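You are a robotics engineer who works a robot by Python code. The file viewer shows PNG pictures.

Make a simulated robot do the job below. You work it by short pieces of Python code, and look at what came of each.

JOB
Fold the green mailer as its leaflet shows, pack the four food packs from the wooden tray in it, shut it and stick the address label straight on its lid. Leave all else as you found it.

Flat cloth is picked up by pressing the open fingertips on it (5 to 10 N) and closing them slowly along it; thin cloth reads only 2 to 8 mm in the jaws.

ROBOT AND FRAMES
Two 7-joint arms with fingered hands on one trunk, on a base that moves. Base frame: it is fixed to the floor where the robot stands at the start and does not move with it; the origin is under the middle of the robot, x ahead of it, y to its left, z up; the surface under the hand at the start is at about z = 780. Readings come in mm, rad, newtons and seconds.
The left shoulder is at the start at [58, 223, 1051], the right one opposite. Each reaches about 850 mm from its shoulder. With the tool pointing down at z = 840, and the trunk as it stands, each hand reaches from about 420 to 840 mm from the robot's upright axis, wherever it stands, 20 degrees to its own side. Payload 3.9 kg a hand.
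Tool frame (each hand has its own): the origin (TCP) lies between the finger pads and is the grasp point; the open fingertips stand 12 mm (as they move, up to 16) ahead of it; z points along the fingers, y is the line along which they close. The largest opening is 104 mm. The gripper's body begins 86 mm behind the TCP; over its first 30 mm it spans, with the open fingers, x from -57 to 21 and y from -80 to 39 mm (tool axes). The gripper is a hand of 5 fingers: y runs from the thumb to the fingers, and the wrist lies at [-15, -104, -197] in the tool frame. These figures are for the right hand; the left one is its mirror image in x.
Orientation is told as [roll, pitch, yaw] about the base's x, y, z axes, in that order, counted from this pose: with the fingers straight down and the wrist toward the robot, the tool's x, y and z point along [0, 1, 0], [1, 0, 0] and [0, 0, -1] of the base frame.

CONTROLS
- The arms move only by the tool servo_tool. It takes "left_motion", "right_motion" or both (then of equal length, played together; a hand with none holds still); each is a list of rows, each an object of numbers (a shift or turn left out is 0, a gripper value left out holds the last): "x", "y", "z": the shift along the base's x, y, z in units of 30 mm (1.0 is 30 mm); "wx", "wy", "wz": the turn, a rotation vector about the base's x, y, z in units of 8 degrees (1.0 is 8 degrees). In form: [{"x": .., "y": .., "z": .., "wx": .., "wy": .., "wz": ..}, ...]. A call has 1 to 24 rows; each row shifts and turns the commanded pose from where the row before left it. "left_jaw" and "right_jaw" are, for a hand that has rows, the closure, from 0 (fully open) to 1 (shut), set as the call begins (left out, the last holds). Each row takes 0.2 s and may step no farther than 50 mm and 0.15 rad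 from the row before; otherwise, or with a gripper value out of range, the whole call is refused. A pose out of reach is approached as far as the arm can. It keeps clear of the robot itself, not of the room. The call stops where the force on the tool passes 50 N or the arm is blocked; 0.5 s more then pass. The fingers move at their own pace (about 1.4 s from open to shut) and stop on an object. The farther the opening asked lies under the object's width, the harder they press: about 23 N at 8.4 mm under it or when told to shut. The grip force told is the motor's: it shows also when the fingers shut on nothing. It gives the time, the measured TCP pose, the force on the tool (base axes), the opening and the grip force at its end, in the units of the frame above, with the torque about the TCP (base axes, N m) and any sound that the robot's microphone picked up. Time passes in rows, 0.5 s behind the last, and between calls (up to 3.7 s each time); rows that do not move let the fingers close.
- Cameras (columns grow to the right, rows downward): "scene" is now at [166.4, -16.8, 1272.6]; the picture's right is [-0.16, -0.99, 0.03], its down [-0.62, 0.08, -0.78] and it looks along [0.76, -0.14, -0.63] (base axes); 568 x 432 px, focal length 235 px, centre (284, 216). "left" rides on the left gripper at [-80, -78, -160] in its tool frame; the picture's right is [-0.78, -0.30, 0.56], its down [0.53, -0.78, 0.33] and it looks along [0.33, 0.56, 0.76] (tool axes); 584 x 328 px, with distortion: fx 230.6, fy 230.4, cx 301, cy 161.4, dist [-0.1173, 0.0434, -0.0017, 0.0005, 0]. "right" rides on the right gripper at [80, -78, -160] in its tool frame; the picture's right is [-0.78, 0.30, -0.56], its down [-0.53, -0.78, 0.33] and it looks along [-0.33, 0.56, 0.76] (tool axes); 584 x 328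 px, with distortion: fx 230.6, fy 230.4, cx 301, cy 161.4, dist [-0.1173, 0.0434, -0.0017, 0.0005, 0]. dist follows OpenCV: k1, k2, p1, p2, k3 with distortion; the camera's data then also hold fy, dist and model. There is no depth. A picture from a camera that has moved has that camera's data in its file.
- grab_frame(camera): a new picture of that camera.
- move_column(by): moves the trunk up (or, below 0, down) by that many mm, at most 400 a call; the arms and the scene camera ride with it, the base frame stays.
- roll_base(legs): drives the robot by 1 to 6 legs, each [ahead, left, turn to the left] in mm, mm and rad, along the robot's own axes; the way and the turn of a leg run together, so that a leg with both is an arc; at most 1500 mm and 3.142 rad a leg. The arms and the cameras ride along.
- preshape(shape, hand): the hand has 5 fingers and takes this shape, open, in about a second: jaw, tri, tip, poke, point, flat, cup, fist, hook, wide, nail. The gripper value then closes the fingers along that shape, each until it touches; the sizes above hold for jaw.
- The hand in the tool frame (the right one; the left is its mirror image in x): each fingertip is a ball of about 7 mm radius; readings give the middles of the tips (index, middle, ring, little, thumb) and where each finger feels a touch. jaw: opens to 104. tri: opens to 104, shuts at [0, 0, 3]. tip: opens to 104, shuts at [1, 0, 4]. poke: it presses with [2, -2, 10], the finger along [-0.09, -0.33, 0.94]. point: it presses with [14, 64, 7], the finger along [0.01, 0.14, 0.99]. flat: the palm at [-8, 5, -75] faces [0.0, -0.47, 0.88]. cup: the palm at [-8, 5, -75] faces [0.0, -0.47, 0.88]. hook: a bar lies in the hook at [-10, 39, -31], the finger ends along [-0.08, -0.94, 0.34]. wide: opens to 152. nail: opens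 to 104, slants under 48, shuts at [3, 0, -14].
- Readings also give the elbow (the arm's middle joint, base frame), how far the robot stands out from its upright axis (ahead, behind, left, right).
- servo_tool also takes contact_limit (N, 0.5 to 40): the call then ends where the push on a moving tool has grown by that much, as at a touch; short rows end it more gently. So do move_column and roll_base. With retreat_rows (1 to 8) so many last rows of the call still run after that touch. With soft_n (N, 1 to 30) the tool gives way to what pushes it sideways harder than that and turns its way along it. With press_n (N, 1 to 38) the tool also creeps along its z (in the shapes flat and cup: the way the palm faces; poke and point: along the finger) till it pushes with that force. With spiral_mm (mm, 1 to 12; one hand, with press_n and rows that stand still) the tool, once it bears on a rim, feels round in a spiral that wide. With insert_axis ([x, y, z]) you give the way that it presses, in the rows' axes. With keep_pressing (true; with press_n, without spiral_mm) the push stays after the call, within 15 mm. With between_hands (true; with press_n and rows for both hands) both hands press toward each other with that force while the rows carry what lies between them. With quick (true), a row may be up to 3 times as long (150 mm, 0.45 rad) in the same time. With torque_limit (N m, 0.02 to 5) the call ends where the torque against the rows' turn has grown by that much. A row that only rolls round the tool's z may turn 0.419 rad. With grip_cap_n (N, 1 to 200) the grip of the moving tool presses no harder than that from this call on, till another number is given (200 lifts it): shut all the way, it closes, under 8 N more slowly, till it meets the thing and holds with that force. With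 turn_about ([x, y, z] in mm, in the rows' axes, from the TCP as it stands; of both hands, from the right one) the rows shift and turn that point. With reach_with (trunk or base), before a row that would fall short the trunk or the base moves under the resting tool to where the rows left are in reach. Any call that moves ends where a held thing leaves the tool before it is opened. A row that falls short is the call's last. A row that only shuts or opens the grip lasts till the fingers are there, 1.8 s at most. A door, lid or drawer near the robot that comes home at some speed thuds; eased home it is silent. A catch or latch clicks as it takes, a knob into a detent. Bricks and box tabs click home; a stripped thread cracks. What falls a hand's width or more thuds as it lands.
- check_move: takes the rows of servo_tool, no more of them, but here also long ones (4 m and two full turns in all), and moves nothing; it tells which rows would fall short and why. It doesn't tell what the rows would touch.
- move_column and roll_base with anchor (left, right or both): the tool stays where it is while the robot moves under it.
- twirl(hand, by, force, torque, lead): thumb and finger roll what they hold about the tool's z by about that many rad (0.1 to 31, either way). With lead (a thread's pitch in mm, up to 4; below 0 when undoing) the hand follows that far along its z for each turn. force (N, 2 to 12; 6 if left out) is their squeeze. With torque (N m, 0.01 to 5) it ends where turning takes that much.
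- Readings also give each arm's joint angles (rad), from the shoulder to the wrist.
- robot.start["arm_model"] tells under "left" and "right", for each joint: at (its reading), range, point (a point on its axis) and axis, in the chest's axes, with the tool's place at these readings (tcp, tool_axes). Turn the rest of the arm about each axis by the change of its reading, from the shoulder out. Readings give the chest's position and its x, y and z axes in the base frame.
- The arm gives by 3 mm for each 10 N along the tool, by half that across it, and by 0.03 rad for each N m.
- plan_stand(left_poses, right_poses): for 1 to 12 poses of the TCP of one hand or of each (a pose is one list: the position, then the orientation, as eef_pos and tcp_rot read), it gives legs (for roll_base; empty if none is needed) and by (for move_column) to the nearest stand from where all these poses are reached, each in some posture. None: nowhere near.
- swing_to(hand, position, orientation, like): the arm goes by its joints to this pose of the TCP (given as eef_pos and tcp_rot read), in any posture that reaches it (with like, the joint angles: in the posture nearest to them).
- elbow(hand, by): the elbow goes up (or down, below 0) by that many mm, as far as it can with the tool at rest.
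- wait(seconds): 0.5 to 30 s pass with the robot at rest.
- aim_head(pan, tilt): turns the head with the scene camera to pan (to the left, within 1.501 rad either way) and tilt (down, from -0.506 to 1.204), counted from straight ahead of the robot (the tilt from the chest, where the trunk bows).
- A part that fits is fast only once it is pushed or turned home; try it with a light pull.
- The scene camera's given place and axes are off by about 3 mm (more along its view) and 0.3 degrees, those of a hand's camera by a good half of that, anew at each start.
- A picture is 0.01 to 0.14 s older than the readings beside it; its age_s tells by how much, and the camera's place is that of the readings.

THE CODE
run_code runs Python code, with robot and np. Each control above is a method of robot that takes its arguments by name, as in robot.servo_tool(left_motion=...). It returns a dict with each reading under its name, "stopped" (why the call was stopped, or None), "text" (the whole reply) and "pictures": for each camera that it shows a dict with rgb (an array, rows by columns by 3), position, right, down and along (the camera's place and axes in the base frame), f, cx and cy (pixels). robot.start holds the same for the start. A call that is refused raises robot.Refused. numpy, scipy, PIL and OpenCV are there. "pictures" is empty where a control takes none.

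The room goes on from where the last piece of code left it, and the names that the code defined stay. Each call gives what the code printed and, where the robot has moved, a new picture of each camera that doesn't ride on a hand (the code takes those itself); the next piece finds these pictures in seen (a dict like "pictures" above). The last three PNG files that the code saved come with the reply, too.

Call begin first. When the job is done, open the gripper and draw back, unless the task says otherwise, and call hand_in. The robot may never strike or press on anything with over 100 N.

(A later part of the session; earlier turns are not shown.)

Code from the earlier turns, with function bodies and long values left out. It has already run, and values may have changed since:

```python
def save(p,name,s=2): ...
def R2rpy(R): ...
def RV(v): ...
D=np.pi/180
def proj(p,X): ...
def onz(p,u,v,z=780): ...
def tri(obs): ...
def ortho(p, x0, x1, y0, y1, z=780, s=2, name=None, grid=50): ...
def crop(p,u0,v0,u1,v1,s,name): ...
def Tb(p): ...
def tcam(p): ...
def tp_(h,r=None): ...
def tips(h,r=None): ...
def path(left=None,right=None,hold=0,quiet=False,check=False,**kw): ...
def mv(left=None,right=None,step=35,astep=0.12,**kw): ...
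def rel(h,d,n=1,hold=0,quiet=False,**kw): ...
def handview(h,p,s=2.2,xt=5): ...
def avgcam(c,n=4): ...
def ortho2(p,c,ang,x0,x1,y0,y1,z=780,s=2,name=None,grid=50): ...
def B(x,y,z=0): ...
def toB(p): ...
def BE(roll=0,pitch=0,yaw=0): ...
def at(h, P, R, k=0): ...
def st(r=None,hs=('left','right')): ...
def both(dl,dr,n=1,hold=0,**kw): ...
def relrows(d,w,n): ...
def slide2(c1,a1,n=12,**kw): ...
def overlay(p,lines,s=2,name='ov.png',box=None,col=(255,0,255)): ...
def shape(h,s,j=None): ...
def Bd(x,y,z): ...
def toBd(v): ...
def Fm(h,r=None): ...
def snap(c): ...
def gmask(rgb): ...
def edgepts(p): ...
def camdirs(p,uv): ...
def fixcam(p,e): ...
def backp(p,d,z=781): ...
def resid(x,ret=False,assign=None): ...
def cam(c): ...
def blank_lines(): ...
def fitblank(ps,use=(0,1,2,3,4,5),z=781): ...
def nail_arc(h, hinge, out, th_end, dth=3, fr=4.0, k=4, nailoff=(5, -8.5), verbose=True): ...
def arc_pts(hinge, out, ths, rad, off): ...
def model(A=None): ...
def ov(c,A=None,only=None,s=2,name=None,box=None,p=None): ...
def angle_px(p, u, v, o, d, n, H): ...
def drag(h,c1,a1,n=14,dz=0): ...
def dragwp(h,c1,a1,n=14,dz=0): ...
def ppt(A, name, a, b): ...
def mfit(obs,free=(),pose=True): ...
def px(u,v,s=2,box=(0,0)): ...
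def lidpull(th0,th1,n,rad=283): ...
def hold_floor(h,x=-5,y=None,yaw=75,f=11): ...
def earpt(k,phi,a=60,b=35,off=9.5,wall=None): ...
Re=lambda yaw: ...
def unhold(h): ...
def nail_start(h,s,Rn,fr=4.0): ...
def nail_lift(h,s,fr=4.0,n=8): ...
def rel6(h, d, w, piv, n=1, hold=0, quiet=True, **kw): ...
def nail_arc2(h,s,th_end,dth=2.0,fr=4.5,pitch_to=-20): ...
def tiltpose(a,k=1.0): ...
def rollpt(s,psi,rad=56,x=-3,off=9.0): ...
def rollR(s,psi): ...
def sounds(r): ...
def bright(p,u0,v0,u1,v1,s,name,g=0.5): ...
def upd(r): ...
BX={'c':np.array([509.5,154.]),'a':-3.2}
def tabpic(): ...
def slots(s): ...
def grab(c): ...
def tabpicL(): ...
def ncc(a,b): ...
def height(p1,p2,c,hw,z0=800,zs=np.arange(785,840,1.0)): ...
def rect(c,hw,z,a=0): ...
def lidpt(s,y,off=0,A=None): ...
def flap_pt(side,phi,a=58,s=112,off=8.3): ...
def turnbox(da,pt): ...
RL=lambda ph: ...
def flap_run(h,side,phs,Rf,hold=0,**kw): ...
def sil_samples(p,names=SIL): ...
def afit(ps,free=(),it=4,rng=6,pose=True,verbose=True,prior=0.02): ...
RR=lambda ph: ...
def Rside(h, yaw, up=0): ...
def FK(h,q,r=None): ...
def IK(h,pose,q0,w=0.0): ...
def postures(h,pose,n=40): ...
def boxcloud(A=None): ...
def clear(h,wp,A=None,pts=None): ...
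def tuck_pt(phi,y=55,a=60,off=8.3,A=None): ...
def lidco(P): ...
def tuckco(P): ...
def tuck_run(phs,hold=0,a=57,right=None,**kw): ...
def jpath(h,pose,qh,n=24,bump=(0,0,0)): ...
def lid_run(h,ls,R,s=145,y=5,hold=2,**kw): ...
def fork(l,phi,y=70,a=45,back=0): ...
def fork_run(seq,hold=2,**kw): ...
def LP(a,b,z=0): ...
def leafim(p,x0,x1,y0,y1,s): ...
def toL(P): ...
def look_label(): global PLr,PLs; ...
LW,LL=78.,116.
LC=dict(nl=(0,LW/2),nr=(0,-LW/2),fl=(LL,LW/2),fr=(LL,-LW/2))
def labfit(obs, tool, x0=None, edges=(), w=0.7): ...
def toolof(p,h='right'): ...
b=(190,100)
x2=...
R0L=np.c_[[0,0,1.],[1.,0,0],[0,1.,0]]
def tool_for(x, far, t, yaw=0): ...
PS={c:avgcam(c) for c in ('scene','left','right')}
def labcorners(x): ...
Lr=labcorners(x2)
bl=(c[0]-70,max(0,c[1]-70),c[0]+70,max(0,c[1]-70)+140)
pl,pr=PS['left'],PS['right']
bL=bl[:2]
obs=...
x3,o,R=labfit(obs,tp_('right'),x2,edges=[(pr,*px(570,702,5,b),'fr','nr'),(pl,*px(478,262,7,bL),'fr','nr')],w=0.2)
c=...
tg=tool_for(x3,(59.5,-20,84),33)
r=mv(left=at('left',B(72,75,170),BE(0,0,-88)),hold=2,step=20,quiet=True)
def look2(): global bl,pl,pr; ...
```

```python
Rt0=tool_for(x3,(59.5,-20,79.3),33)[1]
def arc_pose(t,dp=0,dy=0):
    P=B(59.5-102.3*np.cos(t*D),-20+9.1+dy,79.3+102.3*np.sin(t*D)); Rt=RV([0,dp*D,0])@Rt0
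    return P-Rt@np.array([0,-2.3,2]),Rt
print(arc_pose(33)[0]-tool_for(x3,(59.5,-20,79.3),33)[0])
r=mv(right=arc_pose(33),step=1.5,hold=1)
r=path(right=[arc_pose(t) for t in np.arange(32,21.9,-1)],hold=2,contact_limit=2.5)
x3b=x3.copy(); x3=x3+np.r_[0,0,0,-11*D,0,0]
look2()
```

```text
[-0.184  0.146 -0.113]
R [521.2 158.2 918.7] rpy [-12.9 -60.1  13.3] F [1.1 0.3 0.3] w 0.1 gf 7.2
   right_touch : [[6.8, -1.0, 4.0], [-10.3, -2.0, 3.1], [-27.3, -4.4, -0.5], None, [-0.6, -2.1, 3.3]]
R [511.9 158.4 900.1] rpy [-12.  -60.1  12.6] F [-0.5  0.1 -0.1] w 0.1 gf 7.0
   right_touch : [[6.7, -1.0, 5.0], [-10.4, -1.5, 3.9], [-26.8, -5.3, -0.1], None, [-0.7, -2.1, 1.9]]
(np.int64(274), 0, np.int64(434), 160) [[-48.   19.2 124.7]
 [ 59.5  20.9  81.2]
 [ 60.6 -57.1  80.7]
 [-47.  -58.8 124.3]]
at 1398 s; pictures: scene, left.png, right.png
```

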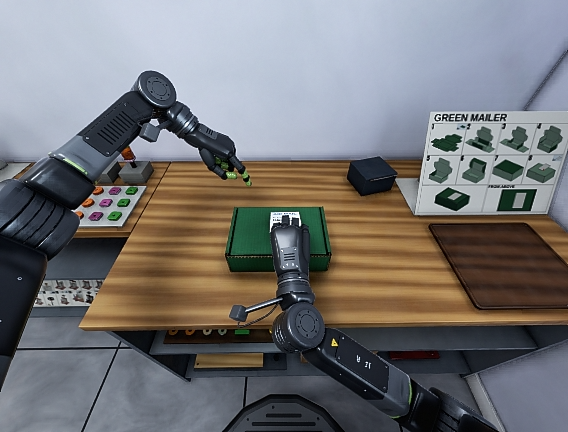

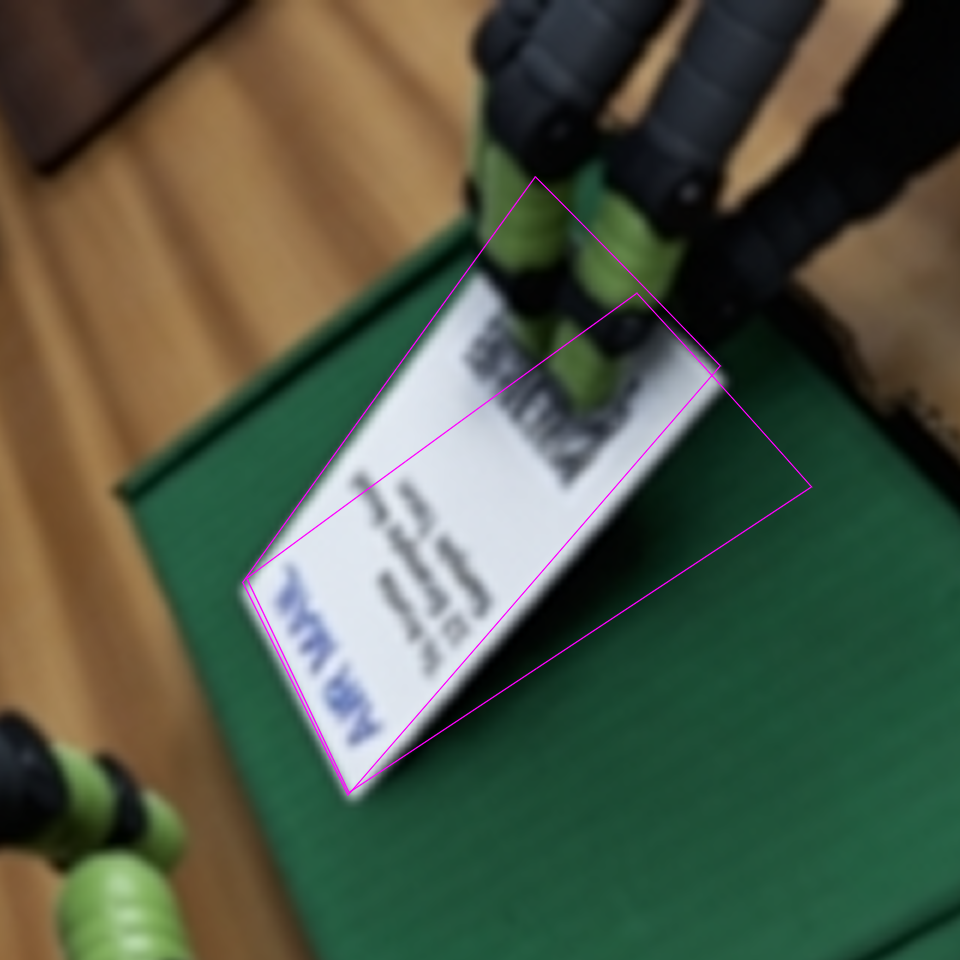

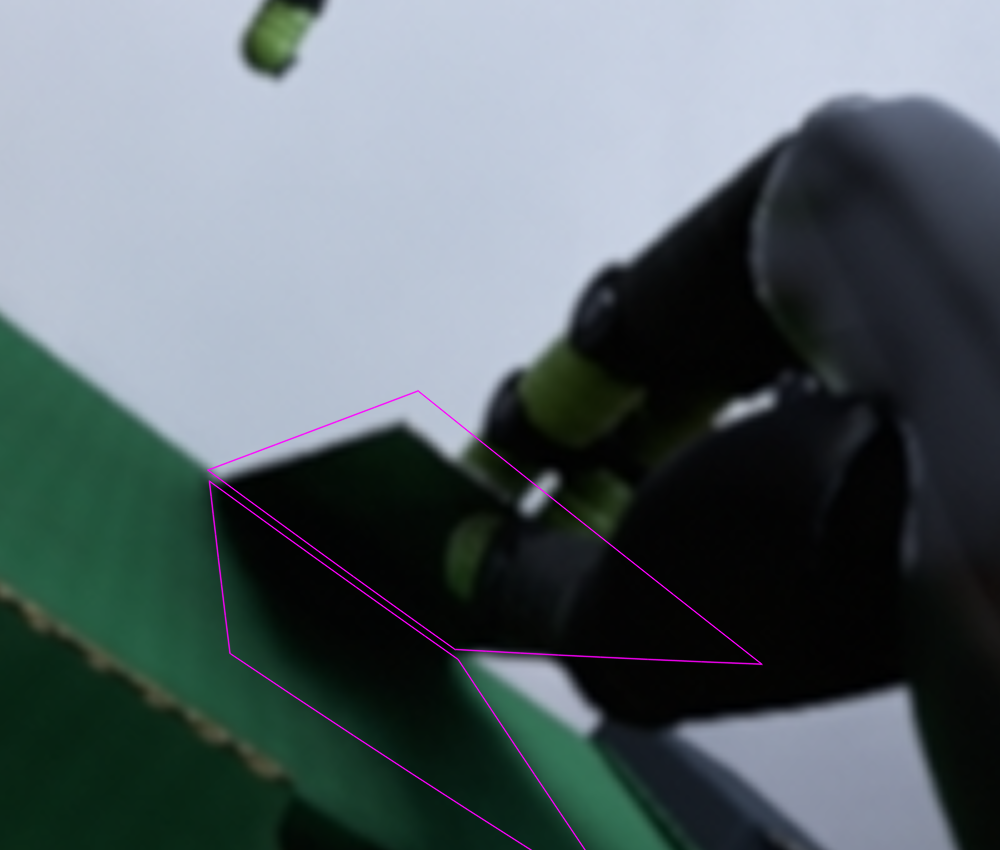

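```python
ts=np.arange(21,12.9,-1)
r=path(right=[arc_pose(t,dp=3*(i+1)/len(ts)) for i,t in enumerate(ts)],hold=2,contact_limit=2.5)
print(np.round([toB(t) for t in tips('right')],1))
def look3():
    global pl,pr
    pl,pr=avgcam('left'),avgcam('right')
    T=np.array([B(x,y,79.3) for x,y in ((-56.5,19),(59.5,19),(59.5,-59),(-56.5,-59),(-56.5,19))])
    overlay(pl,[T],6,'left.png',bl); q=dict(pr); q['rgb']=(255*(q['rgb']/255.)**0.6).astype(np.uint8); overlay(q,[T],5,'right.png',(190,100,390,270))
look3()
```

```text
R [507.1 159.1 886.3] rpy [-10.9 -57.4  11.5] F [ 0.2 -0.3  0.3] w 0.1 gf 7.5
   right_touch : [[5.8, 0.0, 5.8], [-10.4, -2.1, 5.4], None, None, [0.0, -2.5, 0.6]]
[[-36.3  -3.7 106.6]
 [-36.4 -20.5 109.2]
 [-38.5 -36.  111.2]
 [-48.5 -51.5 118.1]
 [-41.7 -10.4  98.8]]
at 1401 s; pictures: scene, left.png, right.png
```

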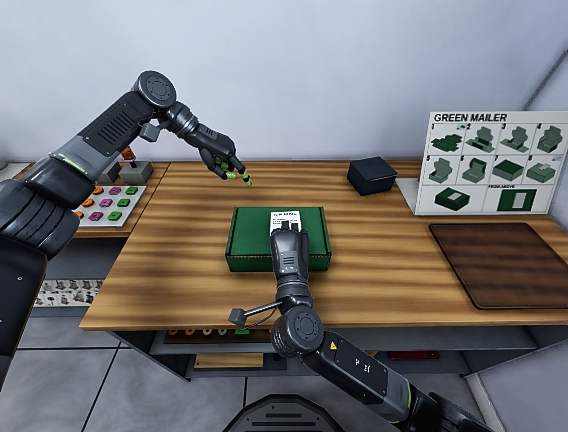

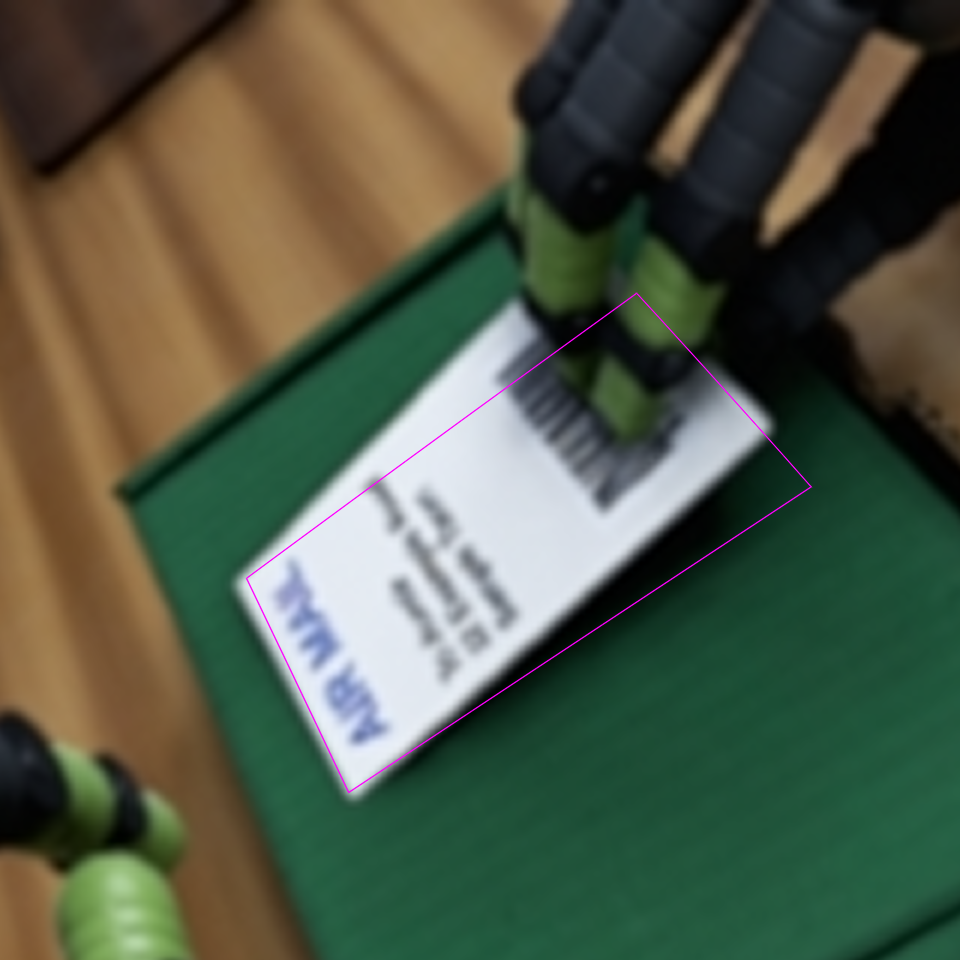

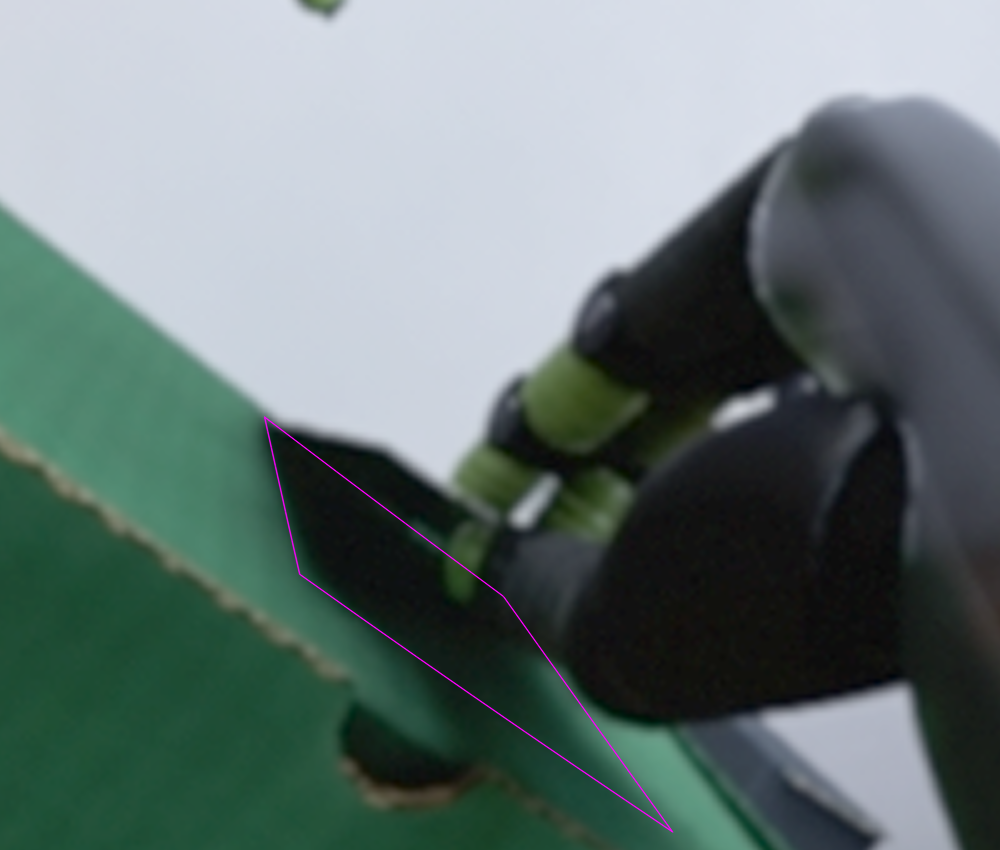

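```python
bL=bl[:2]
X,res=tri([(pr,*px(383,449,5,b)),(pl,*px(776,426,6,bL))]); print('nl',np.round(toB(X),1),res)
for k,uv in (('fl',(352,802)),('fr',(234,583))): print(k,np.round(toB(onz(pl,*px(*uv,6,bL),860.3)),1))
ortho(pl,440,660,20,320,z=860,s=3.5,name='a.png')
ps_=avgcam('scene'); ortho(ps_,440,660,20,320,z=860,s=3.5,name='b.png')
```

```text
nl [-53.7  19.8 101.2] [array([ 1., -0.]), array([0.2, 0.6])]
fl [59.5 22.8 80.3]
fr [ 62.8 -59.1  80.3]
at 1401 s; pictures: a.png, b.png
```

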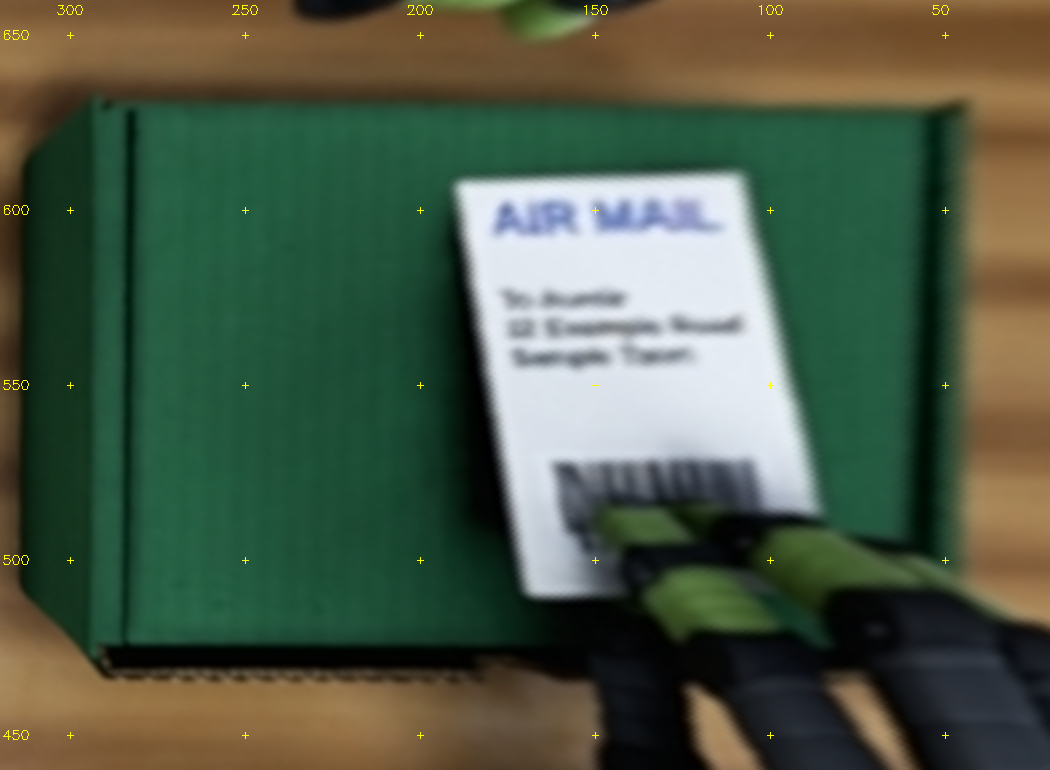

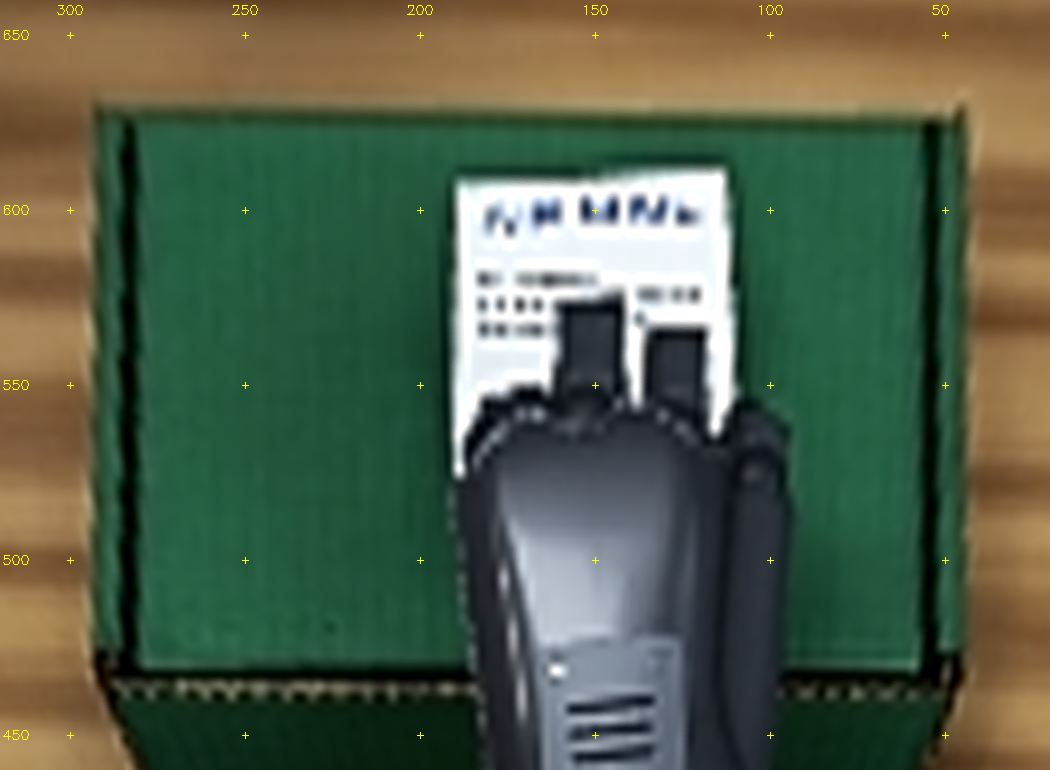

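```python
r=rel6('right',[0,0,-1.5],[2.5,0,-1.0],np.array([0,-2.3,2])) if False else None
p0,R0_=tp_('right'); pin=p0+R0_@[0,-2.3,2]; Rn=RV([0,0,-1.0*D])@RV([2.5*D,0,0])@R0_
r=mv(right=(pin+[0,0,-1.5]-Rn@[0,-2.3,2],Rn),astep=0.015,hold=2)
RH=BE(0,0,-85)
r=mv(left=at('left',B(48,-14,112),RH),step=12,hold=2)
print(np.round(toB(tips('left')[0]),1))
pl=avgcam('left'); ps_=avgcam('scene'); ortho(pl,440,660,20,320,z=860,s=3.5,name='a.png'); ortho(ps_,440,660,20,320,z=860,s=3.5,name='b.png')
pr=avgcam('right'); q=dict(pr); q['rgb']=(255*(q['rgb']/255.)**0.6).astype(np.uint8); crop(q,190,100,390,270,5,'right.png')
```

```text
R [507.3 159.1 882.2] rpy [ -6.4 -57.7   6.1] F [ 0.2 -0.3  0. ] w 0.1 gf 7.1
   right_touch : [[6.2, -0.8, 6.3], [-10.7, -1.6, 5.0], None, None, [-0.6, -2.7, 1.9]]
L [604.8 216.2 890.4] rpy [ -0.2  -0.1 -85.5] F [ 0.2 -0.3  0.4] w 0.0 gf 0.0
   right_touch : [[6.2, -1.0, 6.1], [-9.8, -2.0, 5.0], None, None, [-0.2, -3.5, 0.6]]
[ 47.8 -14.7 111. ]
at 1404 s; pictures: scene, a.png, b.png, right.png
```

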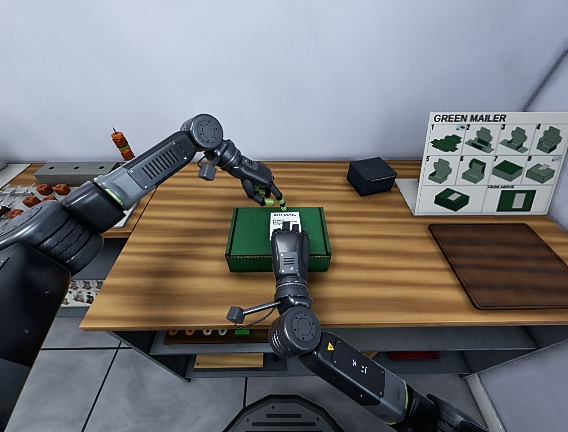

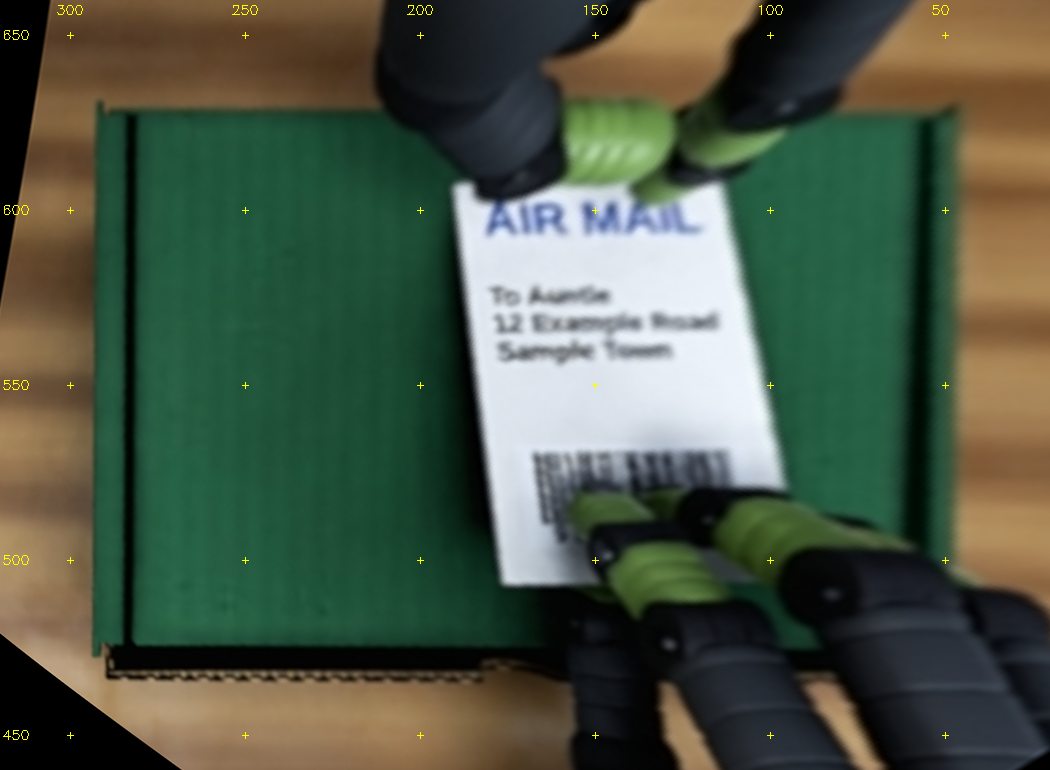

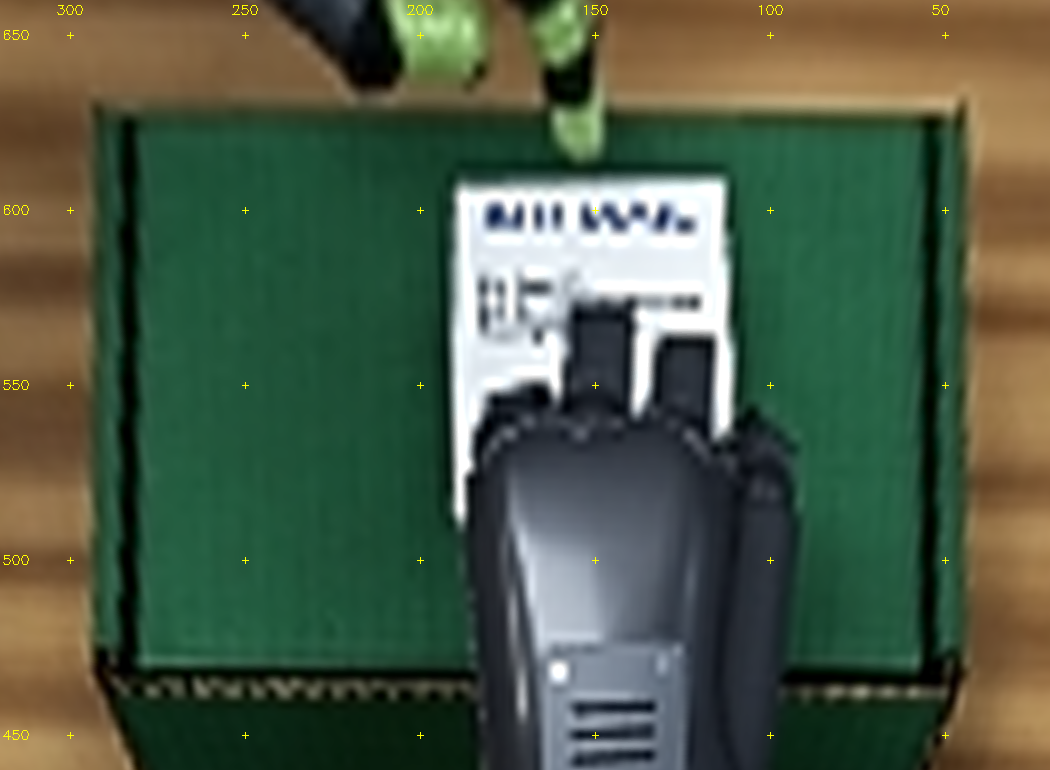

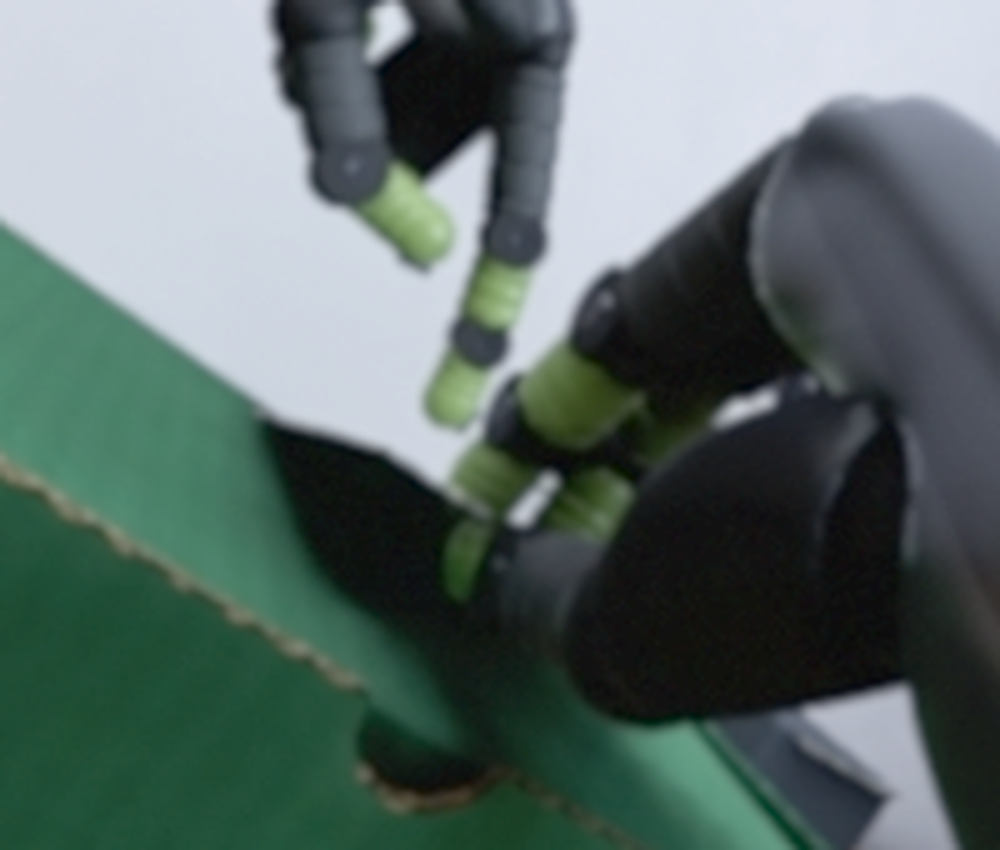

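```python
r=mv(left=at('left',B(48,-14,95),RH),step=3,hold=2,contact_limit=1.0,quiet=True)
for i in range(12):
    r=rel('left',[0,0,-0.8],n=1,hold=3,quiet=True); f=Fm('left')
    print(np.round(toB(tips('left')[0]),1),np.round(f,1),r.get('left_touch',[None])[0])
    if r.get('left_touch') and f[2]>0.6: break
```

```text
[ 49.1 -12.4  93.8] [-0.2 -0.  -0. ] None
[ 49.1 -13.   93.7] [-0.2  0.1  0.3] None
[ 47.7 -12.7  92.6] [ 0. -0.  0.] None
[ 49.3 -12.7  91.6] [-0.1 -0.  -0.1] None
[ 49.2 -12.3  91.4] [-0.3 -0.3 -0.2] None
[ 48.4 -13.7  89.3] [-0.  -0.1  0.1] None
[ 48.3 -13.8  89.2] [0.  0.2 0.4] [-15.2, 63.2, 5.9]
[ 49.6 -13.1  90.6] [-0.1  0.1  1.3] [-17.4, 67.2, 4.8]
at 1415 s; pictures: scene
```

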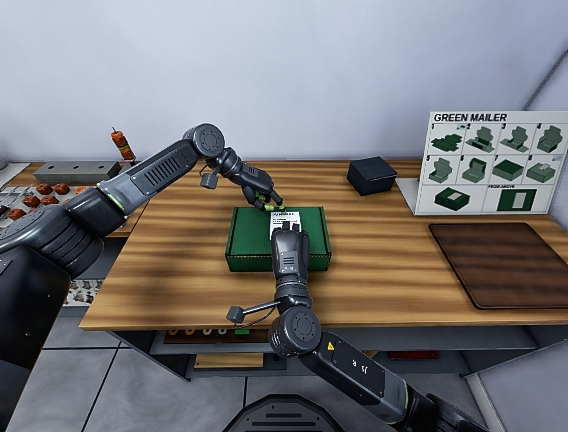

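```python
r=rel('right',[0,0,1.5],n=3,hold=2,right_jaw=0.915); print(np.round([toB(t) for t in tips('right')],1),Fm('left'))
r=rel('right',Bd(-10,0,0.7) if False else np.array([-10,0.1,0.7]),n=4,hold=2,contact_limit=2.5); print(np.round(toB(tips('right')[4]),1),Fm('left'))
pl=avgcam('left'); ortho(pl,440,660,20,320,z=860,s=3.5,name='a.png')
pr=avgcam('right'); q=dict(pr); q['rgb']=(255*(q['rgb']/255.)**0.6).astype(np.uint8); crop(q,190,100,390,270,5,'right.png')
```

```text
R [507.8 159.1 884.5] rpy [ -6.2 -57.6   6.2] F [-0.2 -0.2 -0.4] w 8.0 gf 0.1
   left_touch : [[-17.1, 67.4, 4.2], None, None, None, None]
   right_touch : [None, None, None, None, [-1.4, -6.4, -0.7]]
[[-31.5  -2.9 111.3]
 [-32.9 -20.1 110.8]
 [-36.6 -36.6 112.1]
 [-46.1 -51.6 119.1]
 [-45.  -10.2  91.9]] [ 0.205 -0.334  2.39 ]
R [498.1 158.5 885.5] rpy [ -6.2 -57.6   6.2] F [ 0.4  0.  -0.3] w 6.8 gf 0.1
   left_touch : [[-16.5, 65.3, 5.9], None, None, None, None]
   right_touch : [None, None, None, None, [0.1, -5.2, 0.1]]
[-53.6 -11.5  93.8] [ 1.068 -0.076  2.44 ]
at 1418 s; pictures: scene, a.png, right.png
```

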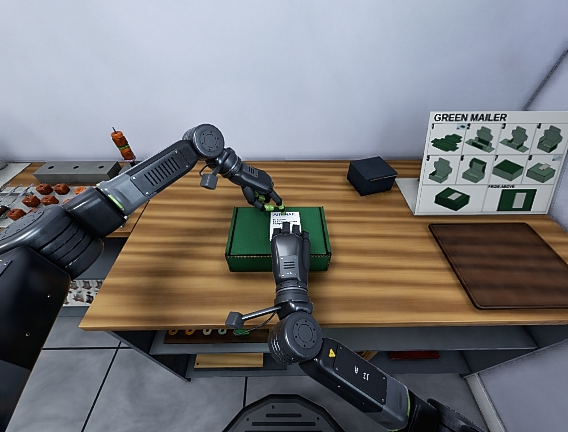

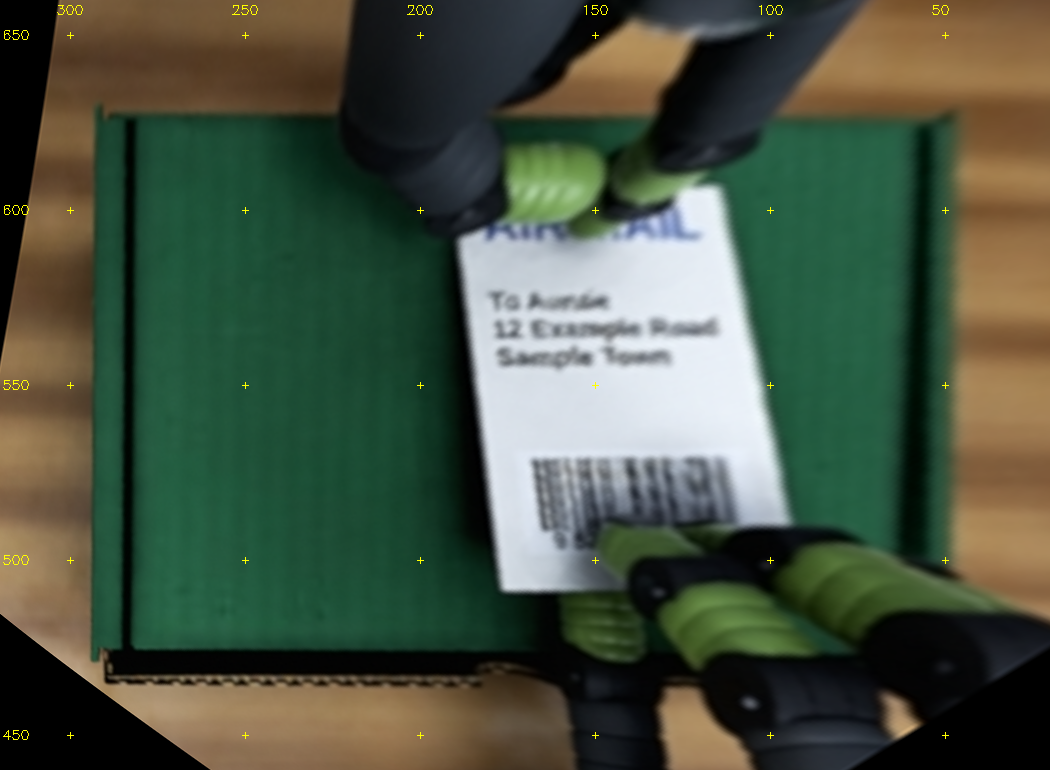

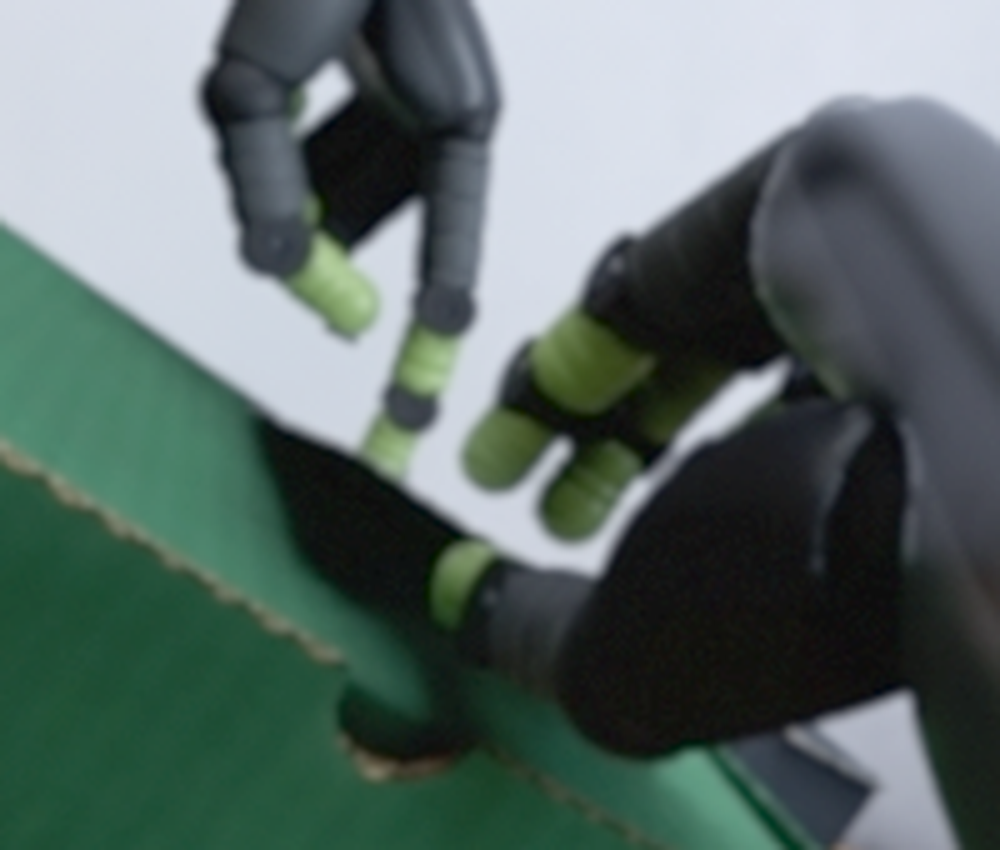

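```python
r=rel('right',np.array([-14,0.15,0]),n=10,hold=3,contact_limit=2.5); print(np.round(toB(tips('right')[4]),1),Fm('left'))
pl=avgcam('left'); ortho(pl,440,660,20,320,z=860,s=3.5,name='a.png')
pr=avgcam('right'); q=dict(pr); q['rgb']=(255*(q['rgb']/255.)**0.6).astype(np.uint8); crop(q,190,100,390,270,5,'right.png')
```

```text
R [483.7 158.6 885.3] rpy [ -6.2 -57.6   6.2] F [-0.  -0.2 -0.3] w 7.5 gf 0.0
[-68.8 -11.6  93. ] [ 0.004 -0.054 -0.13 ]
at 1421 s; pictures: scene, a.png, right.png
```

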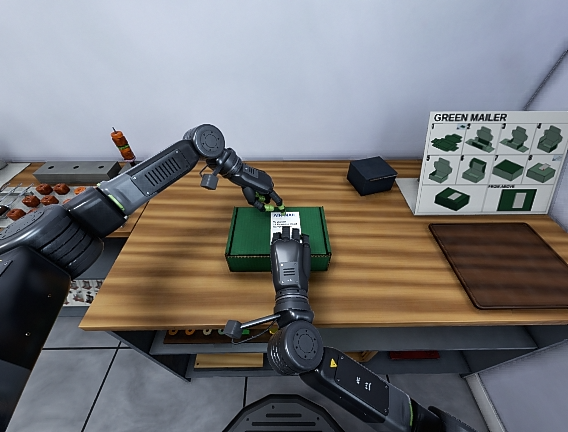

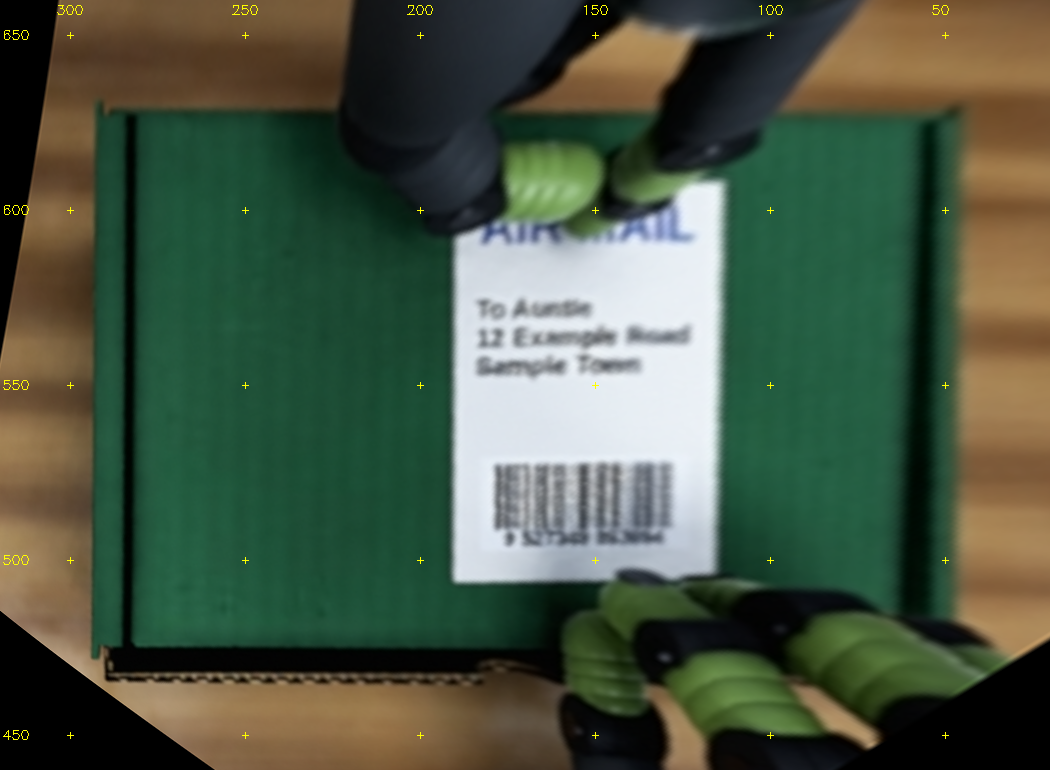

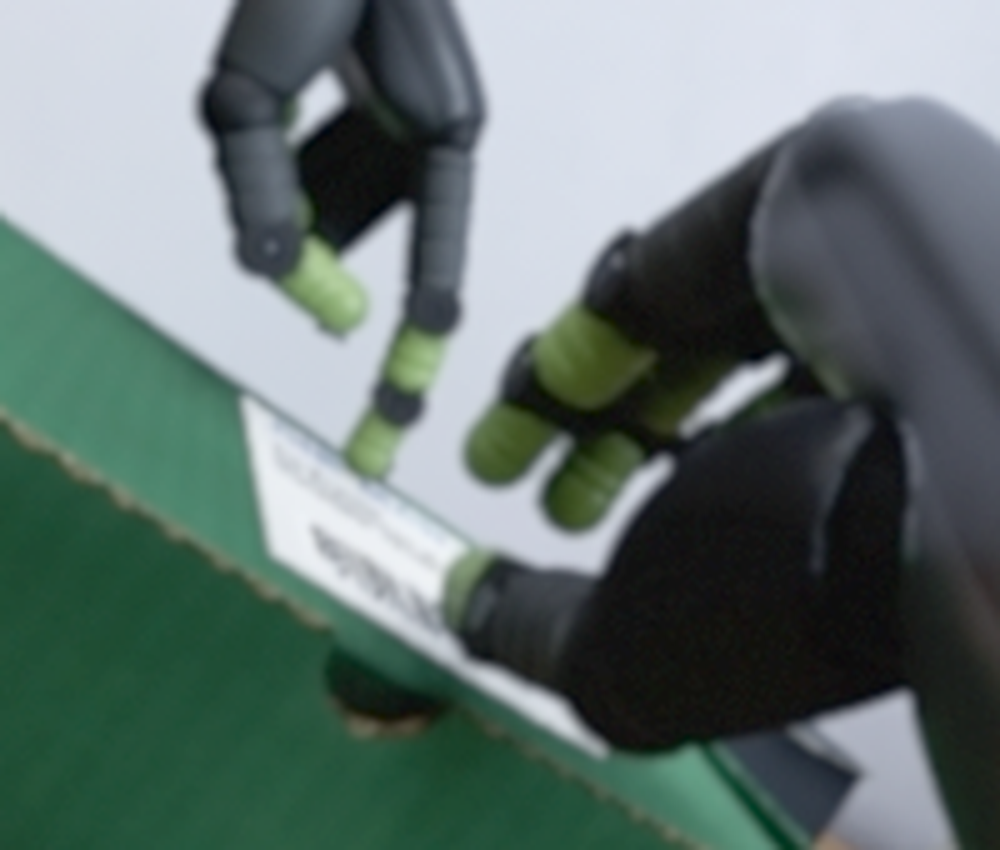

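```python
r=rel('right',[-25,0,15],n=3,quiet=True)
r=mv(right=(B(-70,-190,190),BE(0,-40,25)),step=20,quiet=True)
def press_at(x,y,f=8,t=1.0):
    P=toB(tips('left')[0])
    r=mv(left=at('left',B(P[0],P[1],97),RH),step=5,quiet=True)
    r=mv(left=at('left',B(x,y,95),RH),step=15,hold=1,quiet=True)
    r=rel('left',[0,0,-14],n=7,contact_limit=2.0,quiet=True) if False else upd(robot.servo_tool(left_motion=[dict(z=-2/30)]*7,contact_limit=2.0))
    r=upd(robot.servo_tool(left_motion=[dict(x=0)]*int(6+t/0.2),press_n=f))
    print((x,y),np.round(toB(tips('left')[0]),1),np.round(Fm('left'),1),r['stopped'])
    return r
press_at(2,-17,f=9,t=2)
pl=avgcam('left'); ortho(pl,440,660,20,320,z=860,s=3.5,name='a.png')
```

```text
(2, -17) [  1.8 -18.1  84.3] [-0.8  2.3  7.6] None
at 1432 s; pictures: scene, a.png
```

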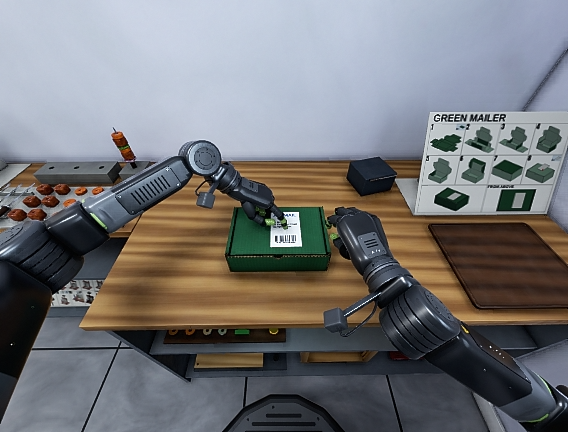

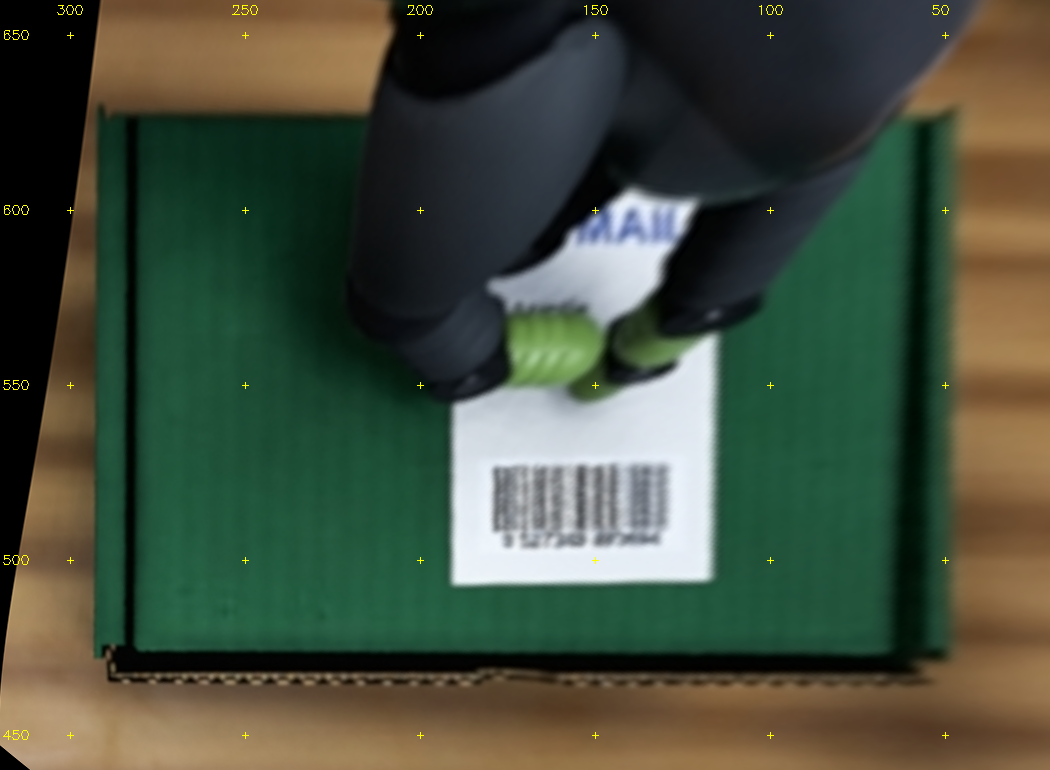

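```python
RH=BE(0,0,-80)
for x,y in ((45,9),(45,-17),(45,-43),(2,-43),(-42,-43),(-42,-17),(-42,9),(2,9),(24,-17),(-20,-17)):
    r=press_at(x,y,f=8,t=0.8)
    if r['stopped']: break
r=rel('left',[0,0,15],n=3,quiet=True)
r=mv(left=at('left',B(70,90,190),BE(0,0,-85)),step=20,hold=2,quiet=True)
pl=avgcam('left'); ortho(pl,440,660,20,320,z=859.5,s=3.5,name='a.png'); ps_=avgcam('scene'); ortho(ps_,440,660,20,320,z=859.5,s=3.5,name='b.png')
pr=avgcam('right'); save(pr,'right.png')
```

```text
(45, 9) [46.9  6.8 85.9] [-0.7  1.9  6.1] None
(45, -17) [ 42.5 -16.7  84.8] [-0.7  1.2  6.3] None
(45, -43) [ 44.9 -45.5  83.3] [0.  1.7 6.4] None
(2, -43) [  2.7 -45.2  82.6] [-0.9  2.   7. ] None
(-42, -43) [-42.9 -44.9  83.1] [-0.1  1.7  6. ] None
(-42, -17) [-43.7 -17.3  81.2] [-0.4  2.1  6.5] None
(-42, 9) [-42.4   8.4  83.5] [-0.3  1.4  6.2] None
(2, 9) [ 2.9  7.5 84.3] [-0.5  1.6  6.2] None
(24, -17) [ 26.3 -18.   85.3] [-0.7  1.7  6.2] None
(-20, -17) [-20.2 -19.1  82.9] [-0.2  1.5  6.7] None
at 1502 s; pictures: scene, a.png, b.png, right.png
```

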